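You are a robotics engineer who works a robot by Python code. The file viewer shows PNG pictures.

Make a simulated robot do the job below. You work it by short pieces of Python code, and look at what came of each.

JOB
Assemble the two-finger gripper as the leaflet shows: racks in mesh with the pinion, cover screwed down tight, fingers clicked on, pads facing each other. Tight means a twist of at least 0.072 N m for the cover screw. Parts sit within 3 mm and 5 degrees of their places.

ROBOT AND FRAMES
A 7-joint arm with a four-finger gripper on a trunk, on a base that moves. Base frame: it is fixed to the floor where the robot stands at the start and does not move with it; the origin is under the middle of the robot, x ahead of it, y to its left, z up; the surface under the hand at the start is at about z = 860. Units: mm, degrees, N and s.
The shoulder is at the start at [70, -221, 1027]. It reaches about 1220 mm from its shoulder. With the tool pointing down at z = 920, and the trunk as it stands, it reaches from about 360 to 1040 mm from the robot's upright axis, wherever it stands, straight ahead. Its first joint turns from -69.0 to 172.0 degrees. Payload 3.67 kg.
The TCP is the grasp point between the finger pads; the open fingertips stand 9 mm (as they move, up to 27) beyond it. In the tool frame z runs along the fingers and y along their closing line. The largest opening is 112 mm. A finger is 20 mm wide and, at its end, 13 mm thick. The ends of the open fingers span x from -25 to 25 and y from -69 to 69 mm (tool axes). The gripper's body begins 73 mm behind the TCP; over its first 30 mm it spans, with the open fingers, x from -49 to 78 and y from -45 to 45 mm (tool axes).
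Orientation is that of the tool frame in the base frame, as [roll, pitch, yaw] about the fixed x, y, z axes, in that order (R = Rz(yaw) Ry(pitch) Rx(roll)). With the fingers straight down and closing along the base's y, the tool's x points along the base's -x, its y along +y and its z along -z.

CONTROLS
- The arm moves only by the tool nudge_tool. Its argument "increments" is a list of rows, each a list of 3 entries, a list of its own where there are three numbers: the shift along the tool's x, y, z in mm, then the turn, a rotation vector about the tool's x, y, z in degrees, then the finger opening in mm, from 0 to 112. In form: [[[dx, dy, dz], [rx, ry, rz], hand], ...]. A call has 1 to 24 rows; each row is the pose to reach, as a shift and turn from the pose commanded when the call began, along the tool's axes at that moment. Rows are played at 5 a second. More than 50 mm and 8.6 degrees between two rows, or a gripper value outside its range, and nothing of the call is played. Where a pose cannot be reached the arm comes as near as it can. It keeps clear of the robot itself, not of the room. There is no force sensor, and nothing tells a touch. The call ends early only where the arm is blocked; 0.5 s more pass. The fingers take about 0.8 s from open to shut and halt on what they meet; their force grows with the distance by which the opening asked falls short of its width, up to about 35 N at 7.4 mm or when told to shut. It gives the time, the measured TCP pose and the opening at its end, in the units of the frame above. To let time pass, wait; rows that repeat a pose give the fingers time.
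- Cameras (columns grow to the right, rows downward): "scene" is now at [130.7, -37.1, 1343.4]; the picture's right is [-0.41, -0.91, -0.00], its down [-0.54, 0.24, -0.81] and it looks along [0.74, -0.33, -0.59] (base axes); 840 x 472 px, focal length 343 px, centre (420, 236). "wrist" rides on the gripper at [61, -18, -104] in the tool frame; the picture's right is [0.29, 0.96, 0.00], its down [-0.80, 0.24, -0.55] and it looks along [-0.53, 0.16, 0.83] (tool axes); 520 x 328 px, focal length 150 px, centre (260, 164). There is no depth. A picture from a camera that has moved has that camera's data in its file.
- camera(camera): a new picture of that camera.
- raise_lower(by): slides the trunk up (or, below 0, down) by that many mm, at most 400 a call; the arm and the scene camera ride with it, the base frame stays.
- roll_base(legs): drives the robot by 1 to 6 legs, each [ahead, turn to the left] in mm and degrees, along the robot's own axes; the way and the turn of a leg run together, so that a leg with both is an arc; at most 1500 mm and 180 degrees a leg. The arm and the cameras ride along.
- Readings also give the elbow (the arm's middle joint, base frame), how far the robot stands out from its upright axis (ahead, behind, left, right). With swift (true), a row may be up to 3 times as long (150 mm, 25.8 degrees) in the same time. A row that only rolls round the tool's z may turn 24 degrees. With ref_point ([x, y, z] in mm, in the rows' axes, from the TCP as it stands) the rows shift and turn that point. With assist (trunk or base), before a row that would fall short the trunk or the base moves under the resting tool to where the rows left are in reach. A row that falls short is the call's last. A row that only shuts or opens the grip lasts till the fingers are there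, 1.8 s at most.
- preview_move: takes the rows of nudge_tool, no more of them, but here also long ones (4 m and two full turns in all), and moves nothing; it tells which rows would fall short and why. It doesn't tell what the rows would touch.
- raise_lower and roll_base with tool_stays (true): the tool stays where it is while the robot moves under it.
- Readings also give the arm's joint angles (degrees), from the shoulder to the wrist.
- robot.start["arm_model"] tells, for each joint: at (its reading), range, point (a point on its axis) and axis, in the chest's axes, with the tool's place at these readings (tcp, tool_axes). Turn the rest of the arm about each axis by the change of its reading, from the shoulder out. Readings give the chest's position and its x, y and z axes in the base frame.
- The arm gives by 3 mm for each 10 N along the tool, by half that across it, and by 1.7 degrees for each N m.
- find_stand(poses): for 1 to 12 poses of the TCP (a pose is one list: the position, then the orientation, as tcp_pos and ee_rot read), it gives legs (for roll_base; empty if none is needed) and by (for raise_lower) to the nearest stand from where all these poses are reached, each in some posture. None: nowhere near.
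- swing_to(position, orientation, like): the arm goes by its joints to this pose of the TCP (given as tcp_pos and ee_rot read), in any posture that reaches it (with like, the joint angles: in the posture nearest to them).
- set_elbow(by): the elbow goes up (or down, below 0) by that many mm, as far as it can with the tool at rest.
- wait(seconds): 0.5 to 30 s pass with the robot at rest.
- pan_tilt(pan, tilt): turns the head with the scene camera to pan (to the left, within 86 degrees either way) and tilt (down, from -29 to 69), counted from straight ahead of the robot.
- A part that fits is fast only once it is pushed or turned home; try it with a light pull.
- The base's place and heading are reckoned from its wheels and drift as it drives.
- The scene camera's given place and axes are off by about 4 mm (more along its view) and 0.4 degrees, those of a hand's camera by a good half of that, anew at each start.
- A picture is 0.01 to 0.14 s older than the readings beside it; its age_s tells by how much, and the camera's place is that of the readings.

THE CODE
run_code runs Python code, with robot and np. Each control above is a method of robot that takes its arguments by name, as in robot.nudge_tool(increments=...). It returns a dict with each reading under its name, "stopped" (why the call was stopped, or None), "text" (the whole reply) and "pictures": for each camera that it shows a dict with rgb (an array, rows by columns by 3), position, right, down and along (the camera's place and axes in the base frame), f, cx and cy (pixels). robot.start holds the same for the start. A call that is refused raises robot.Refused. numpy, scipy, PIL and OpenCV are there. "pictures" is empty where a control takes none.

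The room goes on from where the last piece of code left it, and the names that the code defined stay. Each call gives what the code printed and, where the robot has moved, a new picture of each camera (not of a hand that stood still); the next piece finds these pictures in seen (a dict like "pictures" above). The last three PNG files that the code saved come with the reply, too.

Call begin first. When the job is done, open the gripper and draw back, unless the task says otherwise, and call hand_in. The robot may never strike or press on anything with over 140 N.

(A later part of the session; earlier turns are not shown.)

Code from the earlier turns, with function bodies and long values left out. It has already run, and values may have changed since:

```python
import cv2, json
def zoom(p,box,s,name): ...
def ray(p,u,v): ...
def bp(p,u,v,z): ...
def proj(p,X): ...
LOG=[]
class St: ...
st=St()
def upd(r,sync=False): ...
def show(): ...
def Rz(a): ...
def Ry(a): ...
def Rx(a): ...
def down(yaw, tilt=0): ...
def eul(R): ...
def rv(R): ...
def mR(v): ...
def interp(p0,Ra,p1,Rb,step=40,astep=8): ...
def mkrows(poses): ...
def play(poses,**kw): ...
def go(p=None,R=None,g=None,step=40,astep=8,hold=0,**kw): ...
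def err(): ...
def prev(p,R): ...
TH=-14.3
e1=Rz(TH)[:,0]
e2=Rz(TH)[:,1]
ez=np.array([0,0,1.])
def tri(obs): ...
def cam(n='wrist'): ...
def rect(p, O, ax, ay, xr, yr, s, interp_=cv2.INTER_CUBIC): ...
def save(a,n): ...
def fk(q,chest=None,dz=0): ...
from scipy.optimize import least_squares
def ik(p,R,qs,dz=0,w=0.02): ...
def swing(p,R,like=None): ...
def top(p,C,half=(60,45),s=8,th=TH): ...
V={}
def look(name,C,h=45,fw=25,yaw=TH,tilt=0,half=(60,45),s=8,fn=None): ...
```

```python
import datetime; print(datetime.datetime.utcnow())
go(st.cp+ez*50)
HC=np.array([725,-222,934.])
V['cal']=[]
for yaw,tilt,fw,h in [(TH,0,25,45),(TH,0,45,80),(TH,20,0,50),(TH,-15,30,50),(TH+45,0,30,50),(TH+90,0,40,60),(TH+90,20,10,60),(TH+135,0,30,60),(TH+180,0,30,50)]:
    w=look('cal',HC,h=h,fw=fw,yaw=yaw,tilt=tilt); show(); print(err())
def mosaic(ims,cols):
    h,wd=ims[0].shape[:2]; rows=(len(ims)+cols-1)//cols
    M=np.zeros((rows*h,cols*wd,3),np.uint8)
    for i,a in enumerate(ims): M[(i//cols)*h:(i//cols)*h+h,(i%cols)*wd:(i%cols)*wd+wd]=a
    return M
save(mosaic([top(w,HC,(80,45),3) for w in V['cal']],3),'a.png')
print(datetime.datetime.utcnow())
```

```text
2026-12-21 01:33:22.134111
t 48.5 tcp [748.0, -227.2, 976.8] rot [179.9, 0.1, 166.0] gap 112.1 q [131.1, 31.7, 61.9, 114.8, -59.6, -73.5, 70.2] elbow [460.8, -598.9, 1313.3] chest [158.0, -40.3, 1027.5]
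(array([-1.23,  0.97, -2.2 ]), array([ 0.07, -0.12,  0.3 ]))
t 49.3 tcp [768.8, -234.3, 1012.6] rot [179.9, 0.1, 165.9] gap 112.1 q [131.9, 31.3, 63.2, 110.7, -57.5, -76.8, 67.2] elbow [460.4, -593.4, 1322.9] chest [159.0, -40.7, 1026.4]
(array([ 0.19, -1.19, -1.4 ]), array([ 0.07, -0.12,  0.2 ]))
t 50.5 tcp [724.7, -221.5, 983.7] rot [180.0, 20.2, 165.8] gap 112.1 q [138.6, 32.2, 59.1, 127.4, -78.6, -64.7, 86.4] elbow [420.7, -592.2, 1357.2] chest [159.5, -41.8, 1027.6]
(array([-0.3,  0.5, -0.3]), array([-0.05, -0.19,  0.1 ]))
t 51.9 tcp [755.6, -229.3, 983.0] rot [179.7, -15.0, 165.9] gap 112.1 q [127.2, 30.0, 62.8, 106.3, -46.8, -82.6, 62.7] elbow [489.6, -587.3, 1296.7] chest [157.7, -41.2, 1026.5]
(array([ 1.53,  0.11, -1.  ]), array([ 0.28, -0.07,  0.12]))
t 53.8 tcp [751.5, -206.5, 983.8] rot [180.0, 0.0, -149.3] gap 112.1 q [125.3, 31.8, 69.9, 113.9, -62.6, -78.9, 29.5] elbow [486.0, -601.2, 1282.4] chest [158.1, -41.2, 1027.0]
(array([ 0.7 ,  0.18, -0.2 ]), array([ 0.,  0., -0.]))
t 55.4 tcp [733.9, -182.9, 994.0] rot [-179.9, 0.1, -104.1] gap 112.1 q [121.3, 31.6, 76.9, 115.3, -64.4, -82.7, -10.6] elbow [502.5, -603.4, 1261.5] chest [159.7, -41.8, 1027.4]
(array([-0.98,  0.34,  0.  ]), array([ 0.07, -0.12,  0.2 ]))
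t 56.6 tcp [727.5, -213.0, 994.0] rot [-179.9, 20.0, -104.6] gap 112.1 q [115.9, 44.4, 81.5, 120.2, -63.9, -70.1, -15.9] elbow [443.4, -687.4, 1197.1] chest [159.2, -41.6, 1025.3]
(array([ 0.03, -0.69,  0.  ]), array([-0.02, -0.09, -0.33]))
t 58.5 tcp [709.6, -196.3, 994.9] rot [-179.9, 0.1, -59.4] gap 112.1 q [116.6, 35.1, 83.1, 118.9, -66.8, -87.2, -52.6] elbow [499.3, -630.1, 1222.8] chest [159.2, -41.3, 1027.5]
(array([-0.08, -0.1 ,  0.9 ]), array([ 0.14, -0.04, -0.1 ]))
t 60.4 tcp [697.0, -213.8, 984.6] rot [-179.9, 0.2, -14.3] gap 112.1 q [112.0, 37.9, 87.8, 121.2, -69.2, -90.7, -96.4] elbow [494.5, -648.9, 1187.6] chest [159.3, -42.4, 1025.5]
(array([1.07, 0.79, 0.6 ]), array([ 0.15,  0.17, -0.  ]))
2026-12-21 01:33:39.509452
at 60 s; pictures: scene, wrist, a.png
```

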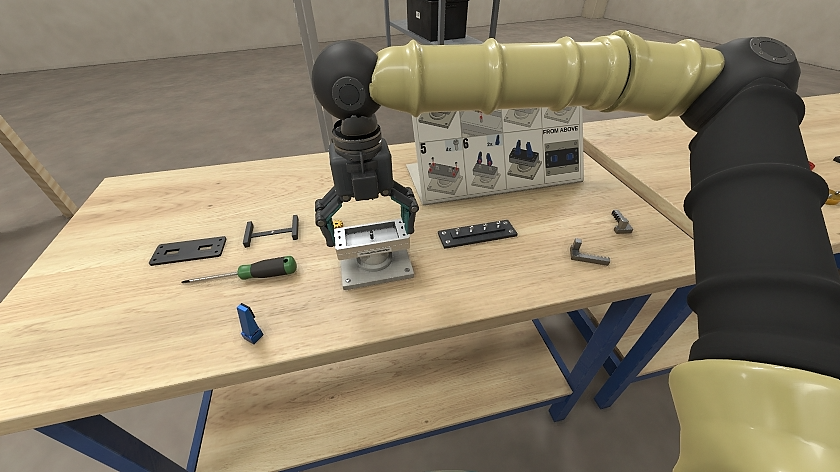

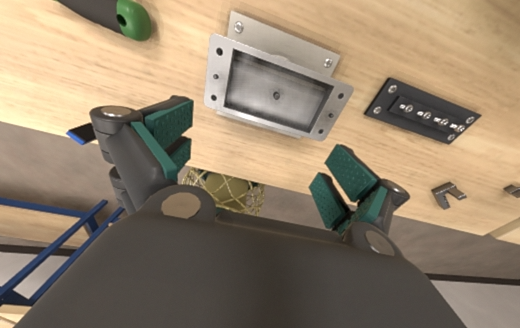

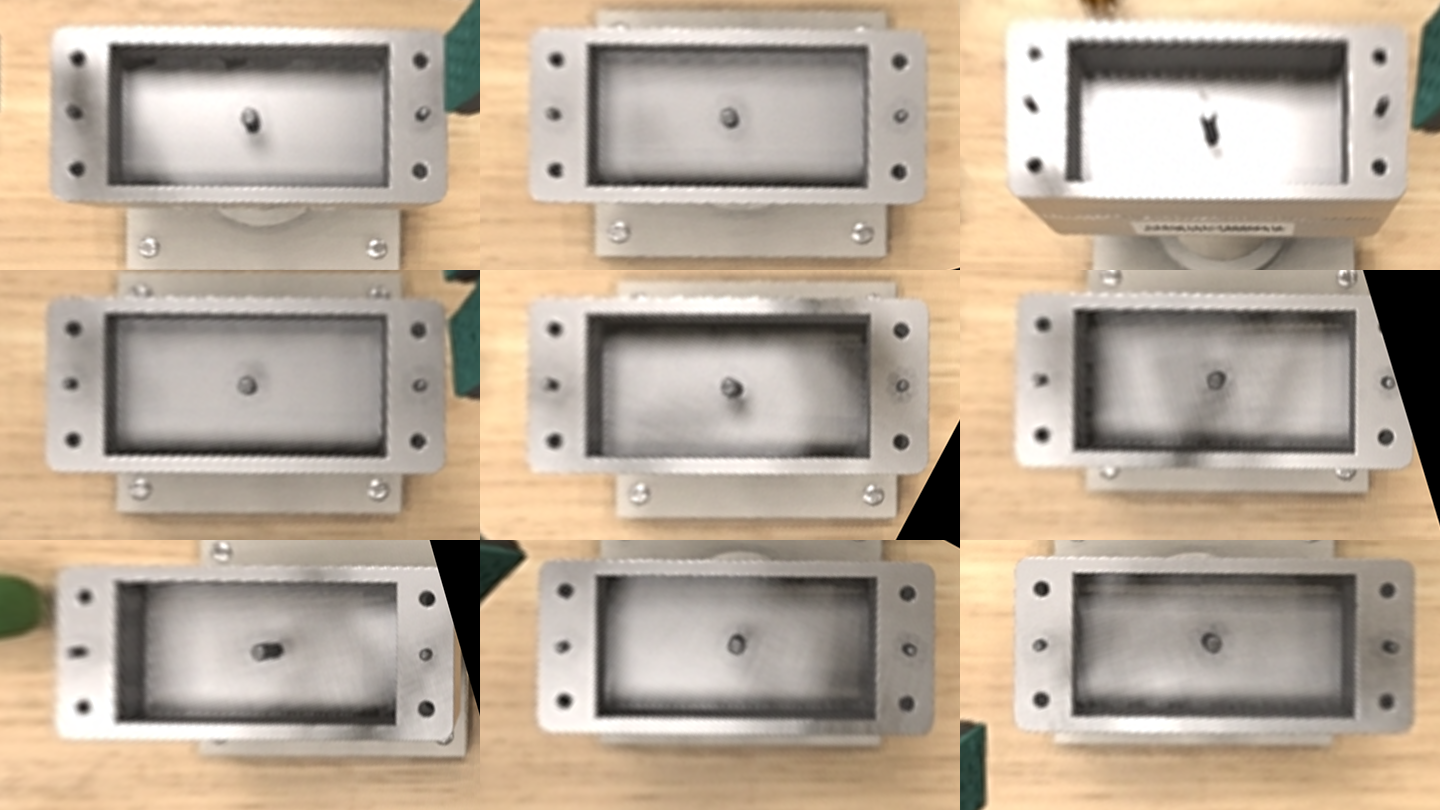

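```python
calspec=[(TH,0,25,45),(TH,0,45,80),(TH,20,0,50),(TH,-15,30,50),(TH+45,0,30,50),(TH+90,0,40,60),(TH+90,20,10,60),(TH+135,0,30,60),(TH+180,0,30,50)]
for w,(yaw,tilt,fw,h) in zip(V['cal'],calspec):
    w['cp']=HC+Rz(yaw)[:,0]*fw+ez*h; w['cR']=down(yaw,tilt)
def cam(n='wrist'):
    r=robot.camera(camera=n); p=dict(r['pictures'][n]); p.update(tcp=st.p.copy(),R=st.R.copy(),gap=st.gap,name=n,cp=st.cp.copy(),cR=st.cR.copy(),q=st.r['joint angles'],chest=st.r['chest position']); LOG.append(p); return p
def blob(p,X,rad=4.5,dark=True,s=8,it=3,th=TH):
    X=np.array(X,float); ax=-Rz(th)[:,1]; ay=Rz(th)[:,0]
    for _ in range(it):
        im=rect(p,X,ax,ay,(-rad,rad+1e-6),(-rad-1e-6,rad),s).astype(float).mean(2)
        n=im.shape[0]; g=np.arange(n)/s-rad; xx,yy=np.meshgrid(g,-g); rr=np.hypot(xx,yy)
        if not dark: im=-im
        ring=(rr>rad*0.8)&(rr<=rad)
        A=np.c_[np.ones(ring.sum()),xx[ring],yy[ring]]; c=np.linalg.lstsq(A,im[ring],rcond=None)[0]
        d=(c[0]+c[1]*xx+c[2]*yy-im)*(rr<=rad); wgt=np.clip((d/np.percentile(d[rr<=rad],97)-0.25)/0.4,0,1)
        X=X+ax*(wgt*xx).sum()/wgt.sum()+ay*(wgt*yy).sum()/wgt.sum()
    return X
px=[[(77,59),(421,61),(77,169),(421,170)],[(556,60),(900,62),(556,170),(899,172)],[(1035,53),(1380,57),(1035,165),(1379,167)],
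[(73,328),(418,330),(73,440),(418,441)],[(554,329),(901,330),(554,441),(901,442)],[(1043,324),None,(1042,435),(1386,437)],
[(85,596),(427,598),(83,707),(426,709)],[(565,591),(907,593),(564,701),(907,704)],[(1041,589),(1387,590),(1041,699),(1387,703)]]
OBS=[]
for i,(w,l) in enumerate(zip(V['cal'],px)):
    for j,a in enumerate(l):
        if a is None: continue
        X=HC-e2*((a[0]-(i%3)*480)/3-80)+e1*(45-(a[1]-(i//3)*270)/3)
        Y=blob(w,X); OBS.append((i,j,proj(w,Y)))
w=V['cal'][0]
for w in V['cal'][:3]:
    Rc=np.c_[w['right'],w['down'],w['along']]; print(w['R'].T@(w['position']-w['tcp']),rv(w['R'].T@Rc))
Ms=[(w['R'].T@(w['position']-w['tcp']),rv(w['R'].T@np.c_[w['right'],w['down'],w['along']])) for w in V['cal']]
M0t=np.mean([m[0] for m in Ms],0); M0R=mR(np.mean([m[1] for m in Ms],0))
def mkcam(p,R,Mt,MR,f=150.3,base=None):
    Rc=R@MR; d=dict(base) if base else {}
    d.update(position=p+R@Mt,right=Rc[:,0],down=Rc[:,1],along=Rc[:,2],f=f,cx=260.,cy=164.); return d
def holes(x): # centre, yaw, half spacings
    Rr=Rz(x[3]); return [x[:3]+Rr@np.array([sa*x[5],sb*x[4],0]) for sa,sb in [(1,1),(1,-1),(-1,1),(-1,-1)]]
for key in [('tcp','R'),('cp','cR')]:
    def f(x):
        H=holes(x[6:12]); cs=[mkcam(w[key[0]],w[key[1]],M0t+x[:3],M0R@mR(x[3:6])) for w in V['cal']]
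        return np.r_[np.concatenate([proj(cs[i],H[j])-uv for i,j,uv in OBS]),x[:3]*0.05,x[3:6]*0.5]
    s=least_squares(f,np.r_[np.zeros(6),HC,TH,57,18.5]); print(key,s.x,np.sqrt(np.mean(s.fun[:-6]**2)))
    print(s.fun[:-6].reshape(-1,2)[::2].T)
```

```text
[  59.86  -19.02 -103.04] [-28.84 -21.46  71.04]
[  61.26  -18.35 -103.34] [-28.88 -21.44  71.  ]
[  59.89  -18.94 -103.55] [-28.75 -21.35  71.  ]
('tcp', 'R') [  -3.59   -2.35    3.98    0.1     0.87   -0.25  732.82 -226.53  934.19  -14.     55.81   18.02] 0.5638445165119275
[[-0.06 -0.26  0.5   0.33 -0.25 -0.2   0.76  0.73 -0.01 -0.01 -0.83 -1.21  0.14  0.21 -0.04 -0.19 -0.46 -0.25]
 [ 0.97  1.23 -0.15 -0.11 -0.47 -0.33 -0.67 -0.85 -0.08 -0.23  0.09  0.76 -0.7  -0.37 -0.19 -0.31  0.63  0.44]]
('cp', 'cR') [  -3.44   -0.75    2.74    0.1     0.79   -1.41  732.58 -226.69  936.88  -13.06   55.31   17.84] 0.49004685804453274
[[ 0.36  0.   -0.44 -0.87 -0.48 -0.66  0.38  0.33 -0.51 -0.52  0.37  0.04 -0.05  0.14  1.06  0.87 -0.41 -0.36]
 [-0.81 -0.73 -0.46 -0.33  0.34  0.53 -0.01  0.    0.18  0.21  0.3   0.83 -0.82 -0.21 -0.03  0.15  0.22  0.37]]
at 60 s; pictures: none, as the robot has not moved
```

```python
def holes_in(w,x):
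    return np.array([blob(w,h) for h in holes(x)])
xh=np.r_[727,-225,934,-14,57,18.5]
for k in range(3):
    r=robot.camera(camera='wrist'); w=r['pictures']['wrist']
    print(r['text'].replace('\n',' | ')[:300]); print(w['position'],w['along']*100,w['age_s'])
    Hh=holes_in(w,xh); print(proj(w,Hh).ravel())
    r=upd(robot.wait(seconds=1)); show()
```

```text
taken
[ 759.3 -211.9 1088.8] [-55.47  -2.2  -83.17] 0.024
[213.93  60.92 334.56 102.85 211.83 109.16 315.68 139.52]
t 61.4 tcp [697.0, -214.3, 984.1] rot [-179.9, 0.3, -14.3] gap 112.1 q [112.0, 37.9, 87.8, 121.2, -69.2, -90.7, -96.4] elbow [494.9, -651.3, 1182.0] chest [159.4, -42.5, 1025.5]
taken
[ 760.1 -212.3 1087.2] [-55.55  -2.22 -83.12] 0.022
[215.07  59.96 334.17 102.07 210.62 109.05 315.87 139.67]
t 62.4 tcp [697.0, -214.3, 984.1] rot [-179.9, 0.3, -14.3] gap 112.1 q [112.0, 37.9, 87.8, 121.2, -69.2, -90.7, -96.4] elbow [494.9, -651.3, 1182.0] chest [159.4, -42.5, 1025.5]
taken
[ 760.1 -212.3 1087.2] [-55.54  -2.22 -83.12] 0.052
[215.4   60.34 334.26 102.84 210.53 109.21 315.84 139.67]
t 63.4 tcp [697.0, -214.3, 984.1] rot [-179.9, 0.3, -14.3] gap 112.1 q [112.0, 37.9, 87.8, 121.2, -69.2, -90.7, -96.4] elbow [494.9, -651.3, 1182.0] chest [159.4, -42.5, 1025.5]
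at 63 s; pictures: scene, wrist
```

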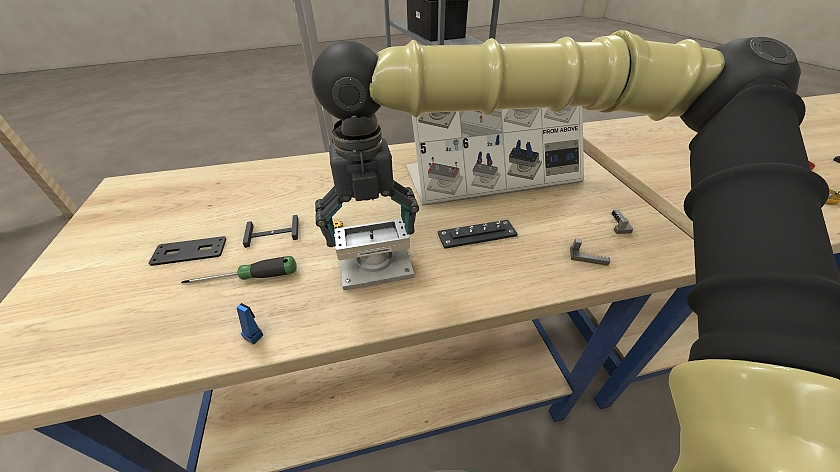

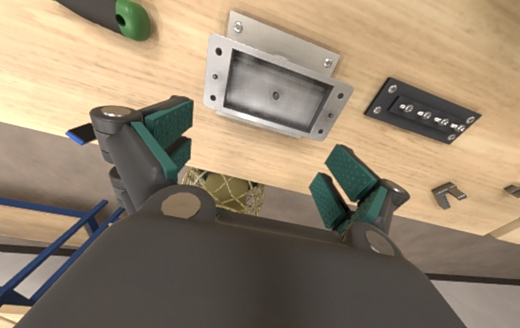

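```python
HC=np.array([731,-226,934.])
def settle(t=0.6): return upd(robot.wait(seconds=t))
def aim(C,R,x=25,d=50):
    # TCP pose such that C lies at tool coords (x,0,d)
    return np.array(C,float)-R@np.array([x,0,d])
V['cal2']=[]
spec=[(TH+180,-25,0,25,60),(TH+150,15,0,25,60),(TH+90,-25,0,15,75),(TH+90,0,25,15,85),(TH+45,10,-20,20,70),(TH,0,-25,25,70),(TH,35,0,20,60),(TH,0,25,25,70),(TH-45,0,0,20,60),(TH-70,-15,0,10,70),(TH,-30,0,20,55),(TH,0,0,10,35),(TH,0,0,30,120)]
for yaw,tilt,roll,x,d in spec:
    R=down(yaw,tilt)@Rx(roll)
    r=go(aim(HC,R,x,d),R); settle(); V['cal2'].append(cam()); print(err(),st.r['joint angles'])
    if r['stopped']: break
```

```text
(array([-1.37,  0.94,  0.69]), array([ 0.38,  0.01, -0.03])) [116.0, 39.3, 85.3, 134.8, -92.2, -86.5, -83.8]
(array([-0.03, -0.42, -0.13]), array([0.  , 0.14, 0.13])) [109.8, 38.5, 87.7, 112.0, -57.2, -89.9, -75.5]
(array([0.21, 0.01, 0.67]), array([-0.07,  0.11, -0.04])) [125.6, 18.9, 70.2, 109.0, -63.6, -99.0, -9.5]
(array([ 0.7 , -0.01,  0.46]), array([-0.17,  0.15, -0.  ])) [129.6, 35.7, 74.5, 131.0, -85.3, -77.4, 3.6]
(array([ 0.46, -1.14,  0.05]), array([0. , 0. , 0.1])) [118.5, 44.3, 76.1, 113.1, -53.4, -72.2, 16.9]
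(array([ 0.28, -0.16, -0.44]), array([ 0.12,  0.07, -0.  ])) [125.3, 47.6, 67.8, 117.4, -55.2, -61.8, 60.9]
(array([ 1.37, -0.65, -0.82]), array([ 0.21, -0.16, -0.03])) [141.2, 32.4, 58.8, 135.3, -96.2, -64.9, 101.2]
(array([ 2.17,  0.51, -1.44]), array([ 0.02,  0.1 , -0.  ])) [133.8, 16.0, 58.8, 106.8, -59.0, -90.7, 72.6]
(array([-0.21, -1.1 , -1.6 ]), array([0.07, 0.27, 0.1 ])) [138.4, 30.5, 54.6, 115.0, -53.8, -70.2, 110.2]
(array([-0.06,  0.74, -0.43]), array([ 0.11, -0.09, -0.33])) [138.7, 37.1, 52.4, 115.5, -44.3, -63.3, 126.4]
(array([0.57, 0.37, 0.07]), array([ 0.07,  0.29, -0.2 ])) [118.2, 28.6, 66.8, 96.4, -39.9, -94.6, 59.8]
(array([ 1.01, -1.33, -0.1 ]), array([ 0.27,  0.24, -0.2 ])) [127.5, 33.7, 65.7, 116.0, -62.2, -76.0, 72.8]
(array([-0.37, -0.99, -0.1 ]), array([ 0.02, -0.32, -0.2 ])) [131.4, 33.0, 68.6, 109.6, -57.0, -82.5, 68.4]
at 93 s; pictures: scene, wrist
```

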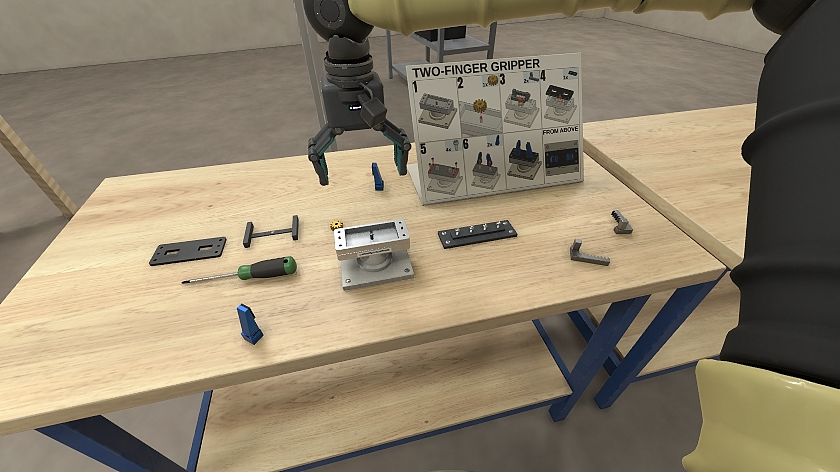

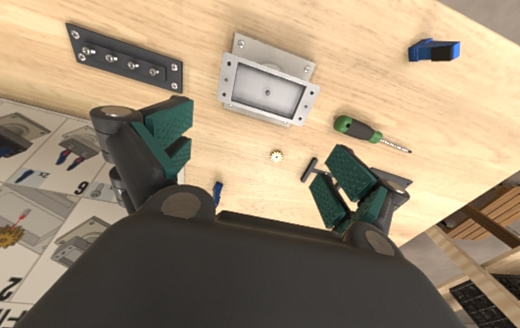

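```python
Mt=M0t+np.array([-3.59,-2.35,3.98]); MR=M0R@mR([0.1,0.87,-0.25])
xh=np.array([732.82,-226.53,934.19,-14.,55.81,18.02])
def inview(c,X,m=4):
    u,v=proj(c,X); return m<u<520-m and m<v<328-m
ims=[]
for w in V['cal2']:
    c=mkcam(w['tcp'],w['R'],Mt,MR,base=w); im=top(c,xh[:3],(70,35),2.6).copy(); w['uv']={}
    for j,h in enumerate(holes(xh)):
        if not inview(c,h): continue
        Y=blob(c,h); w['uv'][j]=proj(c,Y); d=Y-xh[:3]
        cv2.circle(im,(int(round((-d@e2+70)*2.6)),int(round((35-d@e1)*2.6))),10,(255,0,0),1)
    ims.append(im)
save(mosaic(ims,4),'a.png')
```

```text
at 93 s; pictures: a.png
```

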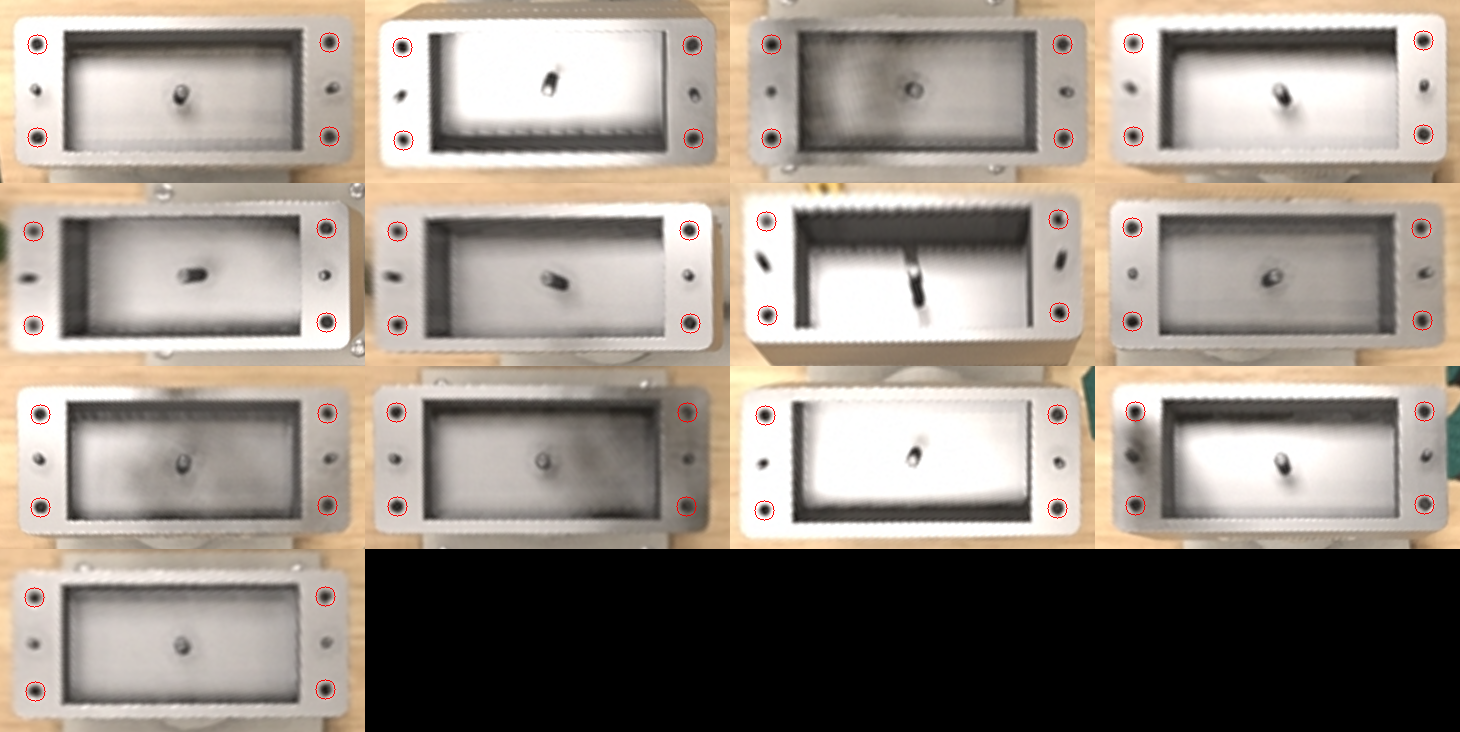

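```python
for i,w in enumerate(V['cal']): w['uv']={j:uv for ii,j,uv in OBS if ii==i}
ALL=V['cal']+V['cal2']
Ms=[(w['R'].T@(w['position']-w['tcp']),rv(w['R'].T@np.c_[w['right'],w['down'],w['along']])) for w in ALL]
M0t=np.mean([m[0] for m in Ms],0); M0R=mR(np.mean([m[1] for m in Ms],0)); print(M0t,np.std([m[0] for m in Ms],0),np.std([m[1] for m in Ms],0))
def readpose(w):
    Rc=np.c_[w['right'],w['down'],w['along']]; U,_,Vt=np.linalg.svd(Rc); Rc=U@Vt
    R2=Rc@M0R.T; R=w['R']@mR(rv(w['R'].T@R2)/2); p2=w['position']-R@M0t
    return (w['tcp']+p2)/2,R
def BA(views,free_f=False):
    n=len(views); RP=[readpose(w) for w in views]
    def f(x):
        H=holes(x[6:12]); res=[]
        for i,w in enumerate(views):
            d=x[14+6*i:20+6*i]; c=mkcam(RP[i][0]+d[:3],mR(d[3:])@RP[i][1],M0t+x[:3],M0R@mR(x[3:6]),150.3+x[12])
            for j,uv in w['uv'].items():
                a=proj(c,H[j])-[260,164]; a=a*(1+x[13]*(a@a)/150**2)
                res+=list((a+[260,164]-uv)/0.12)
        k=len(res)
        d=x[14:].reshape(-1,6)
        return np.r_[res,(d[:,:3]/0.5).ravel(),(d[:,3:]/0.1).ravel(),x[:3]/3,x[3:6]/0.3,x[12]/(3 if free_f else 0.001),x[13]/(0.05 if free_f else 1e-5)]
    s=least_squares(f,np.r_[np.zeros(6),xh,0,0,np.zeros(6*n)]); k=sum(2*len(w['uv']) for w in views)
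    C=np.linalg.inv(s.jac.T@s.jac)
    print(s.x[:13],round(s.x[13],4),'\n sd',np.sqrt(np.diag(C))[:14],'pix rms',0.12*np.sqrt(np.mean(s.fun[:k]**2)),'pose rms',s.x[14:].reshape(-1,6).std(0),'cost',s.cost)
    return s,RP
s,RP=BA(ALL); s2,_=BA(ALL,True)
d=s.x[14:].reshape(-1,6)
for i,w in enumerate(ALL): print(i,RP[i][0]+d[i,:3]-w['cp'],rv(mR(d[i,3:])@RP[i][1]@w['cR'].T),d[i])
```

```text
[  60.73  -18.53 -103.58] [0.94 0.72 0.82] [0.06 0.08 0.09]
[  -2.22    0.01    1.19   -0.02   -0.03   -0.25  732.56 -226.78  936.24  -14.41   56.02   18.04   -0.  ] 0.0 
 sd [0.32 0.3  0.99 0.07 0.12 0.14 0.13 0.13 0.36 0.17 0.32 0.1  0.   0.  ] pix rms 0.0370691193108669 pose rms [0.33 0.32 0.38 0.02 0.02 0.03] cost 26.091244431222556
[  -2.14   -0.01    1.09    0.01   -0.03   -0.25  732.56 -226.78  936.22  -14.41   55.96   18.02    0.26] 0.0015 
 sd [0.37 0.3  1.02 0.09 0.12 0.14 0.13 0.13 0.36 0.17 0.35 0.11 0.65 0.  ] pix rms 0.037101190101622473 pose rms [0.33 0.32 0.38 0.02 0.02 0.03] cost 25.979492950218404
0 [-0.32  0.79 -2.05] [ 0.09 -0.11  0.29] [ 0.56  0.17  0.43  0.02 -0.01 -0.  ]
1 [-0.17 -0.51 -1.82] [ 0.11 -0.12  0.22] [-0.12  0.51 -0.29  0.02 -0.01  0.01]
2 [ 0.24  0.06 -0.78] [-0.07 -0.09  0.1 ] [ 0.26 -0.14 -0.54 -0.01  0.02 -0.01]
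3 [-0.17  0.6  -0.14] [ 0.28 -0.05  0.1 ] [-0.85  0.07  0.34  0.    0.04 -0.05]
4 [ 0.35 -0.5   0.14] [0.02 0.04 0.04] [-0.08 -0.71 -0.38 -0.02  0.01 -0.04]
5 [-0.25  0.23 -0.46] [ 0.11 -0.14  0.14] [ 0.22 -0.07 -0.22  0.   -0.01  0.01]
6 [ 0.24 -0.55  0.18] [ 0.01 -0.14 -0.3 ] [ 0.5   0.6   0.1   0.   -0.03  0.05]
7 [-0.22 -0.7   0.22] [ 0.15 -0.02 -0.08] [ 0.01 -0.03 -0.03  0.   -0.    0.07]
8 [0.28 0.66 0.64] [ 0.16  0.14 -0.01] [-0.11  0.28 -0.34  0.02  0.02 -0.01]
9 [-0.87  0.57  0.22] [ 0.42  0.05 -0.05] [ 0.25  0.04 -0.6   0.01  0.   -0.01]
10 [ 0.   -0.41 -0.14] [-0.05  0.22  0.08] [-0.01 -0.22  0.23 -0.03  0.01 -0.02]
11 [-0.15  0.38  0.32] [-0.05  0.13 -0.04] [-0.08 -0.01 -0.43  0.02 -0.01 -0.02]
12 [ 0.17 -0.18  0.09] [-0.14  0.19 -0.02] [-0.57 -0.15 -0.15  0.    0.03 -0.02]
13 [ 0.53 -1.04 -0.58] [-0.02 -0.1   0.09] [ 0.31  0.11 -0.12 -0.01 -0.01 -0.01]
14 [ 0.71 -1.    0.11] [ 0.08 -0.01  0.02] [ 0.24 -0.17  0.04 -0.02 -0.01  0.  ]
15 [ 0.32 -0.19 -1.1 ] [ 0.23 -0.09 -0.1 ] [-0.32  0.17  0.18 -0.03  0.02  0.02]
16 [ 1.63 -0.48 -1.34] [ 0.    0.08 -0.04] [-0.38 -0.19 -0.25 -0.01  0.    0.03]
17 [ 0.26 -0.51 -0.17] [0.11 0.3  0.06] [-0.01  0.21  0.88  0.02  0.   -0.04]
18 [ 0.08 -0.75 -0.32] [ 0.05 -0.05 -0.24] [ 0.13 -0.69 -0.2  -0.03  0.03  0.02]
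19 [ 0.63 -0.1  -0.62] [ 0.05  0.31 -0.2 ] [ 0.02 -0.29  0.4  -0.    0.01 -0.  ]
20 [ 0.97 -0.76  0.27] [ 0.33  0.24 -0.16] [-0.2   0.47  0.53  0.03  0.01  0.  ]
21 [ 0.27 -1.62  0.08] [ 0.08 -0.26 -0.15] [ 0.24  0.07  0.43  0.02 -0.01  0.02]
at 93 s; pictures: none, as the robot has not moved
```

```python
Mt=M0t+s.x[:3]; MR=M0R@mR(s.x[3:6]); xh=s.x[6:12].copy(); xh[4:]=56,18
HC=xh[:3].copy(); TH=xh[3]; e1=Rz(TH)[:,0]; e2=Rz(TH)[:,1]
def fix(w):
    p,R=readpose(w); c=mkcam(p,R,Mt,MR,base=w); c['tp']=p; c['tR']=R; c['raw']=w; return c
def toolcam(w): return mkcam(np.zeros(3),np.eye(3),Mt,MR,base=w)
def grip(g,n=1):
    return play([(st.cp,st.cR,g)]*n)
go([600,-250,1010],down(TH))
V['fing']=[]
for g in (112,70,56,40,28,20,12,9,0):
    grip(g); settle(0.5); w=cam(); V['fing'].append(w); print(g,st.gap)
X,Z=np.array([1.,0,0]),np.array([0,0,1.])
def padview(w,sgn=1,s=7):
    c=toolcam(w); im=rect(c,[0,sgn*w['gap']/2,0],X,-Z,(-35,35),(-40,25),s).copy()
    for x in (-25,-5,5,25): cv2.line(im,(int((x+35)*s),0),(int((x+35)*s),im.shape[0]),(255,255,0),1)
    for z in (0,10,20,30): cv2.line(im,(0,int((z+25)*s)),(im.shape[1],int((z+25)*s)),(255,0,0),1)
    return im
save(mosaic([padview(w) for w in V['fing']],3),'a.png')
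save(mosaic([cv2.resize(w['rgb'][70:230,150:390],None,fx=2,fy=2,interpolation=cv2.INTER_CUBIC) for w in V['fing']],3),'b.png')
```

```text
112 112.1
70 69.6
56 55.5
40 39.4
28 27.2
20 19.6
12 11.5
9 8.9
0 0.2
at 104 s; pictures: scene, wrist, a.png, b.png
```

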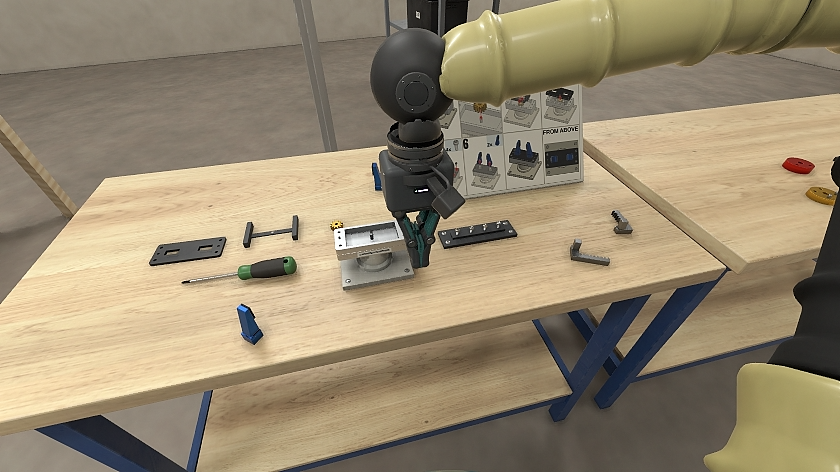

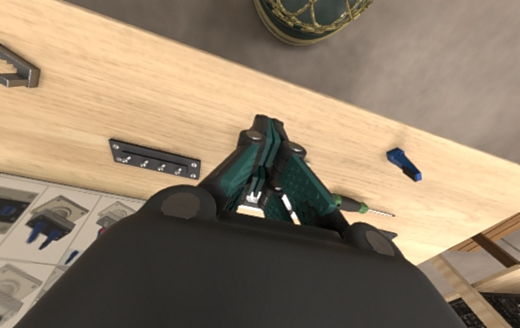

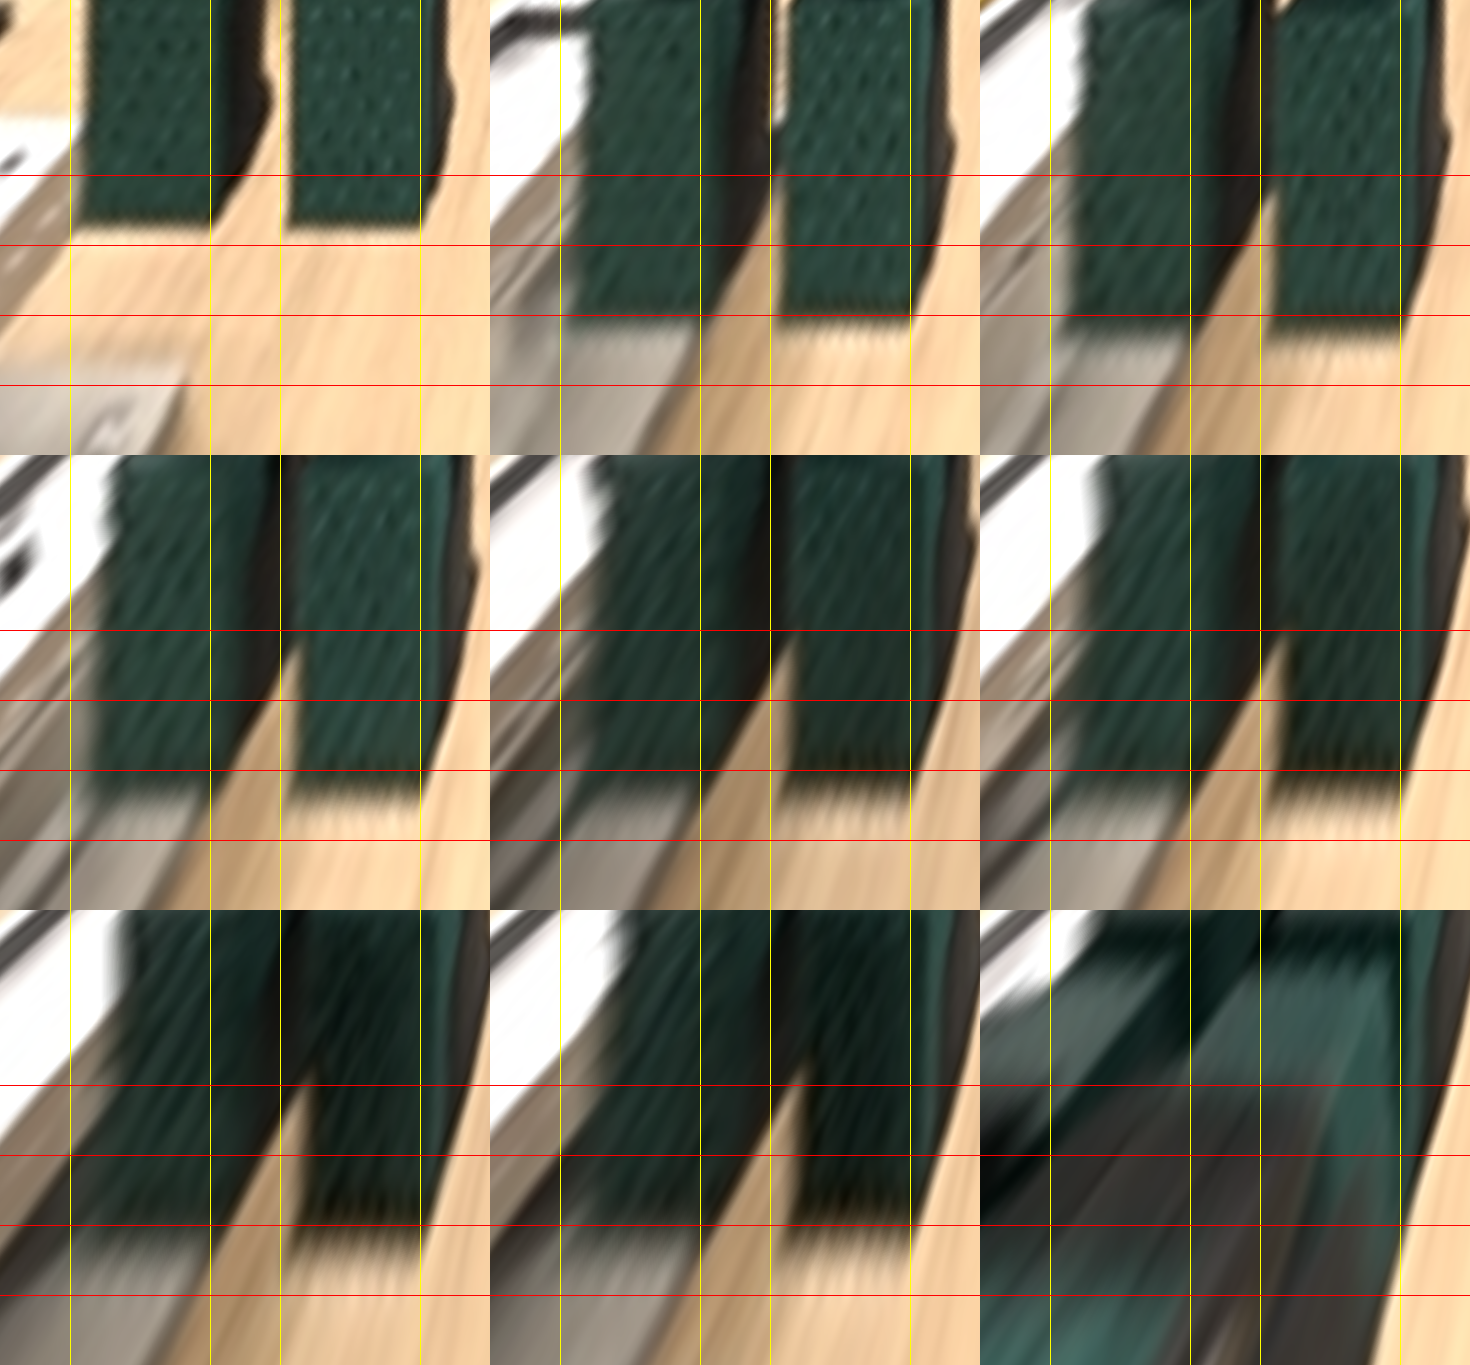

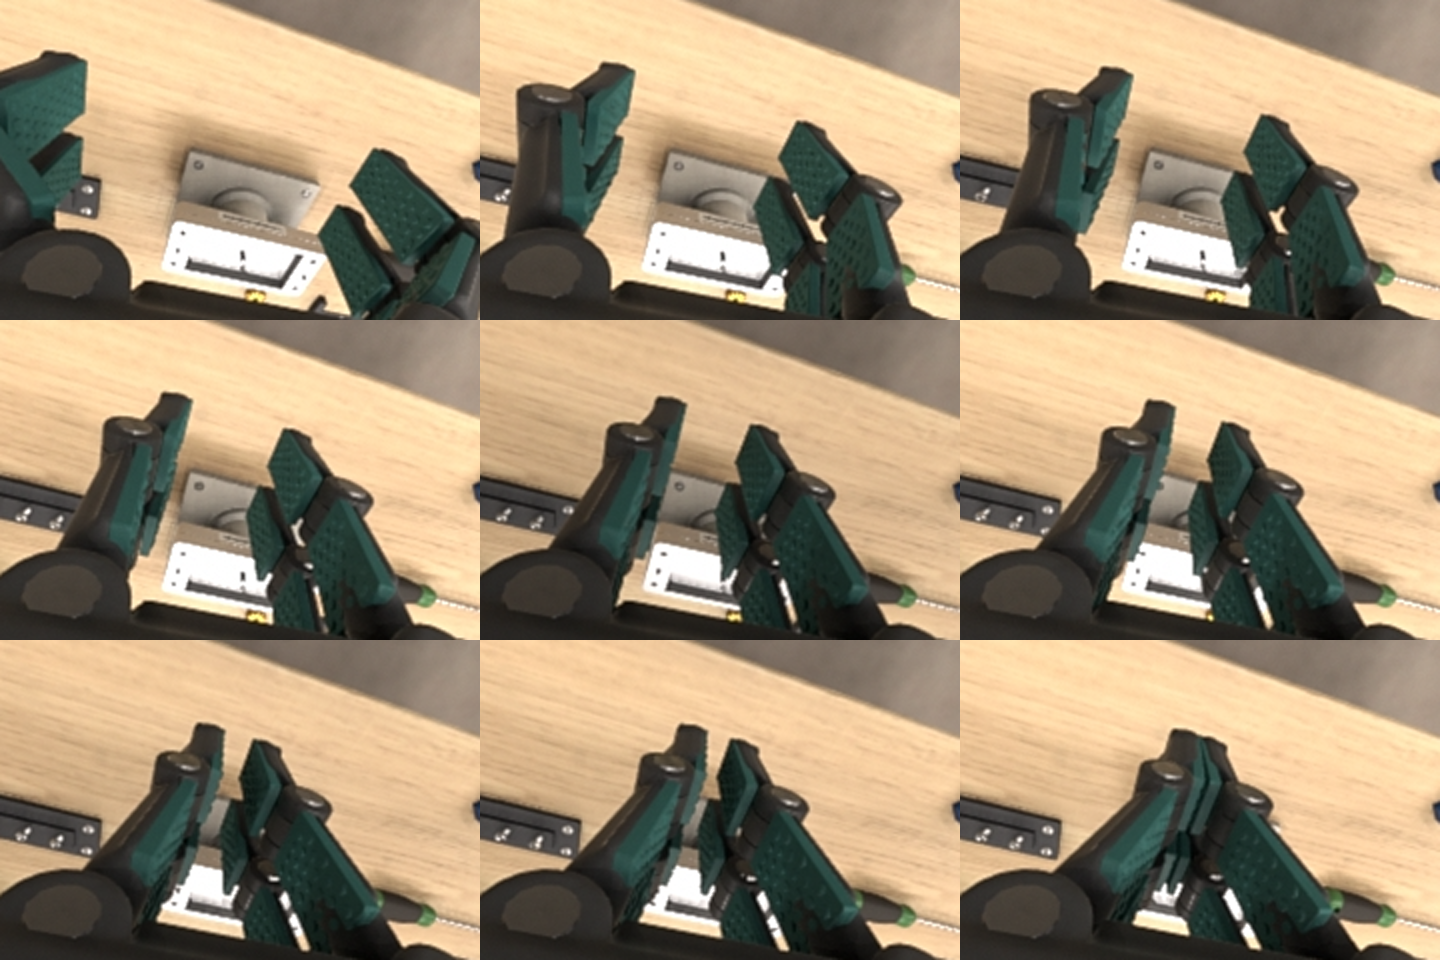

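```python
def hfix(w,js=(0,1,2,3),H=None,verbose=False,rad=4.5):
    c=fix(w); H=holes(xh) if H is None else H; p0,R_=c['tp'],c['tR']
    for it in range(2):
        ob=[(H[j],proj(c,blob(c,H[j],rad=rad))) for j in js if inview(c,H[j],6)]
        def f(d):
            cc=mkcam(p0+d[:3],mR(d[3:])@R_,Mt,MR)
            return np.r_[np.concatenate([(proj(cc,X)-uv)/0.08 for X,uv in ob]),d[:3]/0.6,d[3:]/0.08]
        s_=least_squares(f,np.zeros(6)); d=s_.x
        c=mkcam(p0+d[:3],mR(d[3:])@R_,Mt,MR,base=w); c['tp']=p0+d[:3]; c['tR']=mR(d[3:])@R_; c['raw']=w
    c['res']=s_.fun[:-6]*0.08
    if verbose: print('hfix d',d,'res',c['res'])
    return c
CV=[hfix(w) for w in ALL]
def hp(im,s1=1.5,s2=8):
    g=im.astype(np.float32).mean(2); return cv2.GaussianBlur(g,(0,0),s1)-cv2.GaussianBlur(g,(0,0),s2)
# table height by plane sweep on a patch in front of the housing
for C0 in [HC-e1*110,HC+e1*100-e2*30,HC+e2*110-e1*60]:
    sc=[]
    zs=np.arange(854,868,1.)
    for z in zs:
        C=np.r_[C0[:2],z]; ims=[]
        for c in CV:
            im=top(c,C,(25,25),2); m=im.reshape(-1,3).astype(float)
            if m.min(0)[0]>130 and (m[:,0]-m[:,2]).min()>15:
                h=hp(im); ims.append((id(c),h/h.std()))
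        sc.append(dict(ims))
    ks=set.intersection(*[set(d) for d in sc]); v=[np.mean([d[k] for k in ks],0).var() for d in sc]
    i=int(np.argmax(v)); print(len(ks),np.array(v), zs[i]+0.5*(v[i-1]-v[i+1])/(v[i-1]-2*v[i]+v[i+1]))
def avg(cs,C,half,s_,th=None):
    return np.median([top(c,C,half,s_,TH if th is None else th) for c in cs],0).astype(np.uint8)
def grid(im,half,s_,step=10,col=(255,0,0)):
    im=im.copy()
    for x in np.arange(-int(half[0]/step)*step,half[0],step):
        for y in np.arange(-int(half[1]/step)*step,half[1],step):
            cv2.drawMarker(im,(int(round((x+half[0])*s_)),int(round((half[1]-y)*s_))),col,cv2.MARKER_CROSS,9 if (x or y) else 21,1)
    return im
save(grid(avg(CV,HC,(70,35),10),(70,35),10),'a.png')
save(mosaic([grid(avg(CV,HC+ez*dz,(60,28),6),(60,28),6) for dz in (-14,-12,-10,-2,2,4)],2),'b.png')
```

```text
11 [0.82 0.86 0.89 0.92 0.94 0.95 0.95 0.94 0.92 0.89 0.85 0.8  0.76 0.71] 859.5695675611496
12 [0.75 0.81 0.85 0.88 0.9  0.91 0.92 0.92 0.92 0.9  0.88 0.86 0.82 0.77] 860.7556075006723
10 [0.63 0.71 0.8  0.87 0.93 0.96 0.96 0.93 0.88 0.8  0.72 0.63 0.55 0.48] 859.5839091539383
at 104 s; pictures: a.png, b.png
```

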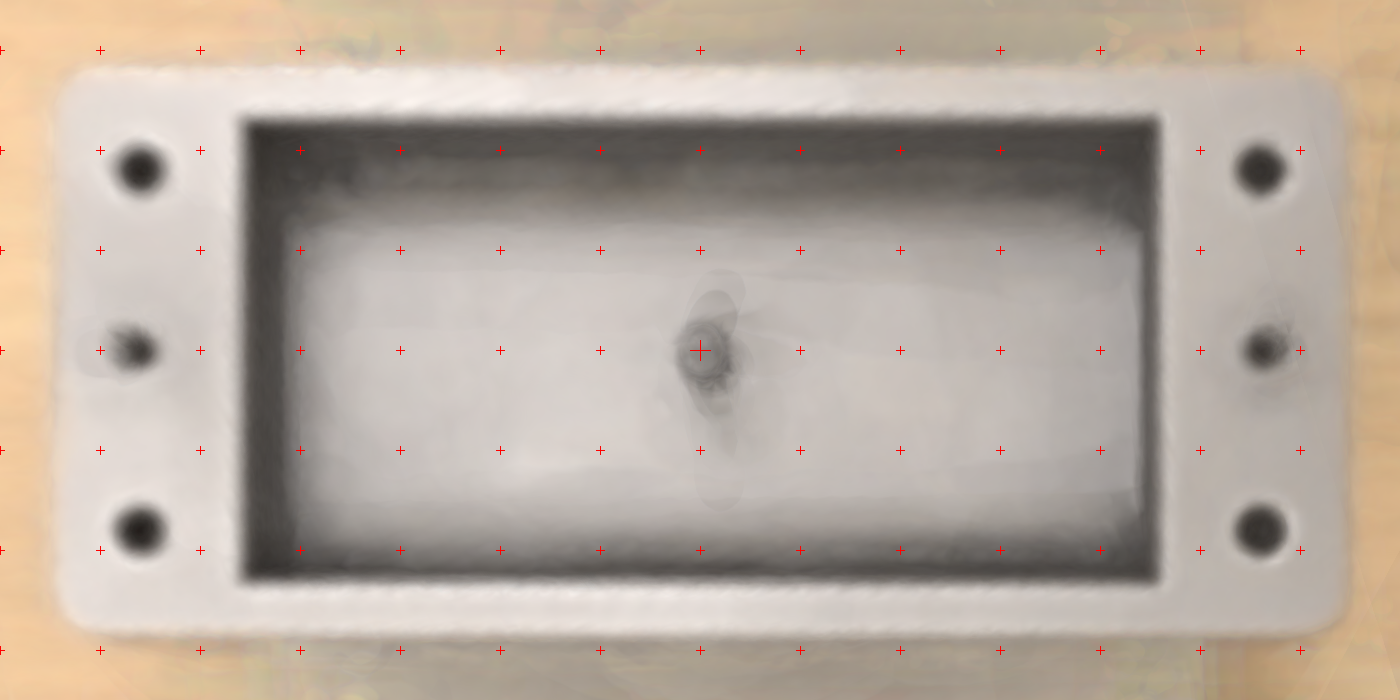

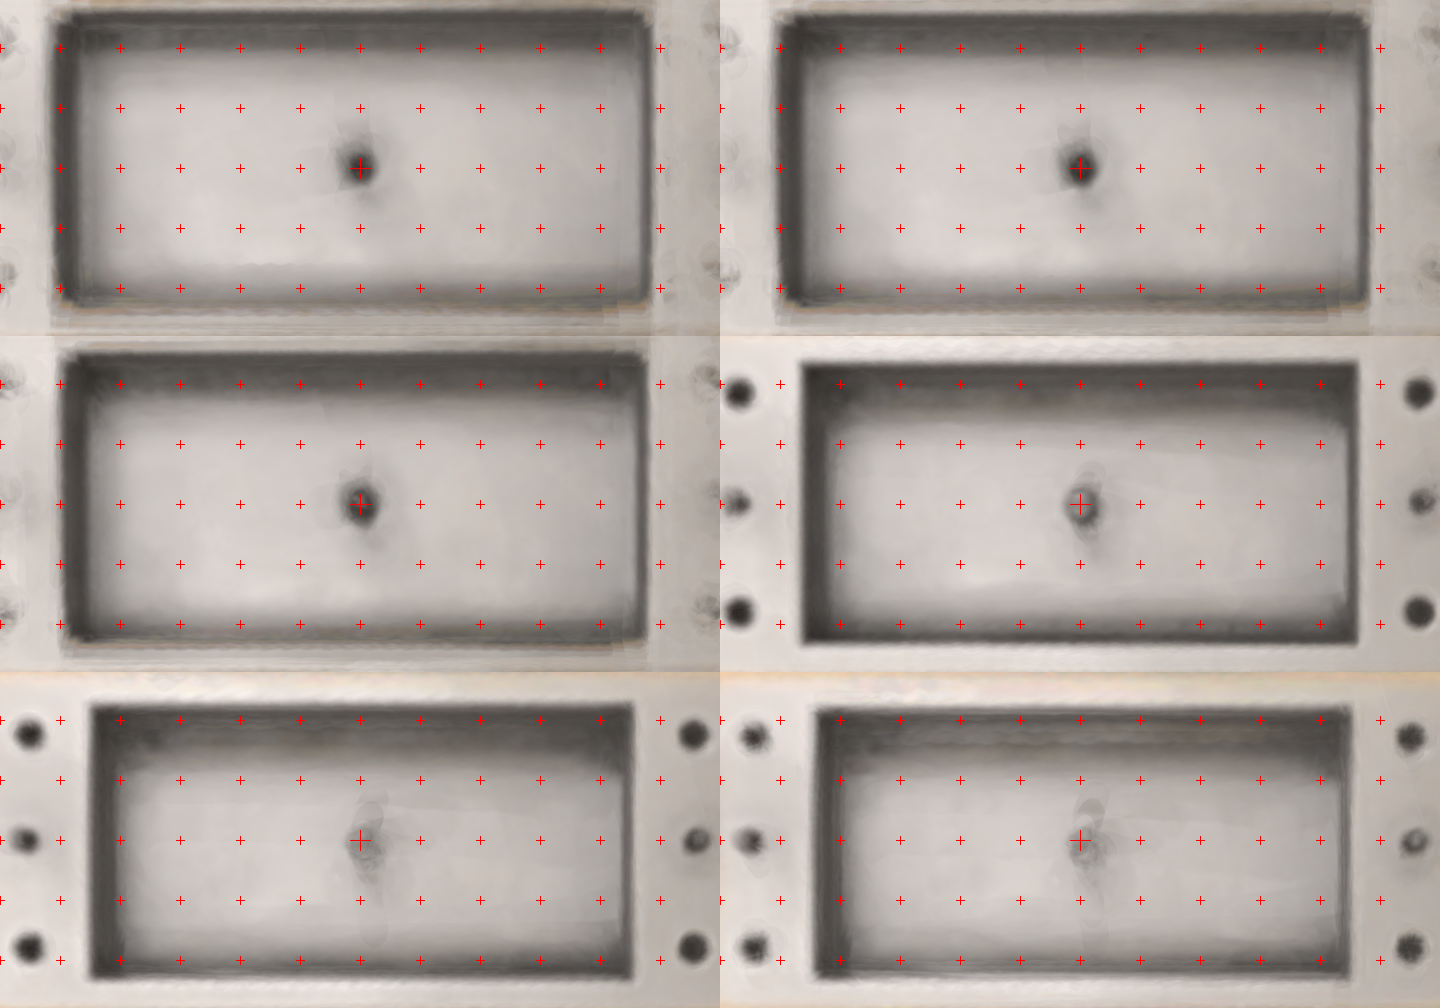

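```python
def side(c,C,half,s_,ax=None,step=5):
    if ax is None:
        d=np.array(C)-c['position']; d[2]=0; d/=np.linalg.norm(d); ax=np.cross(d,ez)
    return grid(rect(c,C,ax,ez,(-half[0],half[0]),(-half[1],half[1]),s_),half,s_,step)
c=CV[9+6]
save(mosaic([side(c,HC,(70,22),10,-e2),side(c,HC+e1*23.2,(70,22),10,-e2)],1),'a.png')
save(mosaic([side(c,C,(12,20),14) for c in (CV[13],CV[14]) for C in (HC,HC+e2*56,HC+e2*46+e1*23.2,HC+e2*46-e1*23.2)],4),'b.png')
```

```text
at 104 s; pictures: a.png, b.png
```

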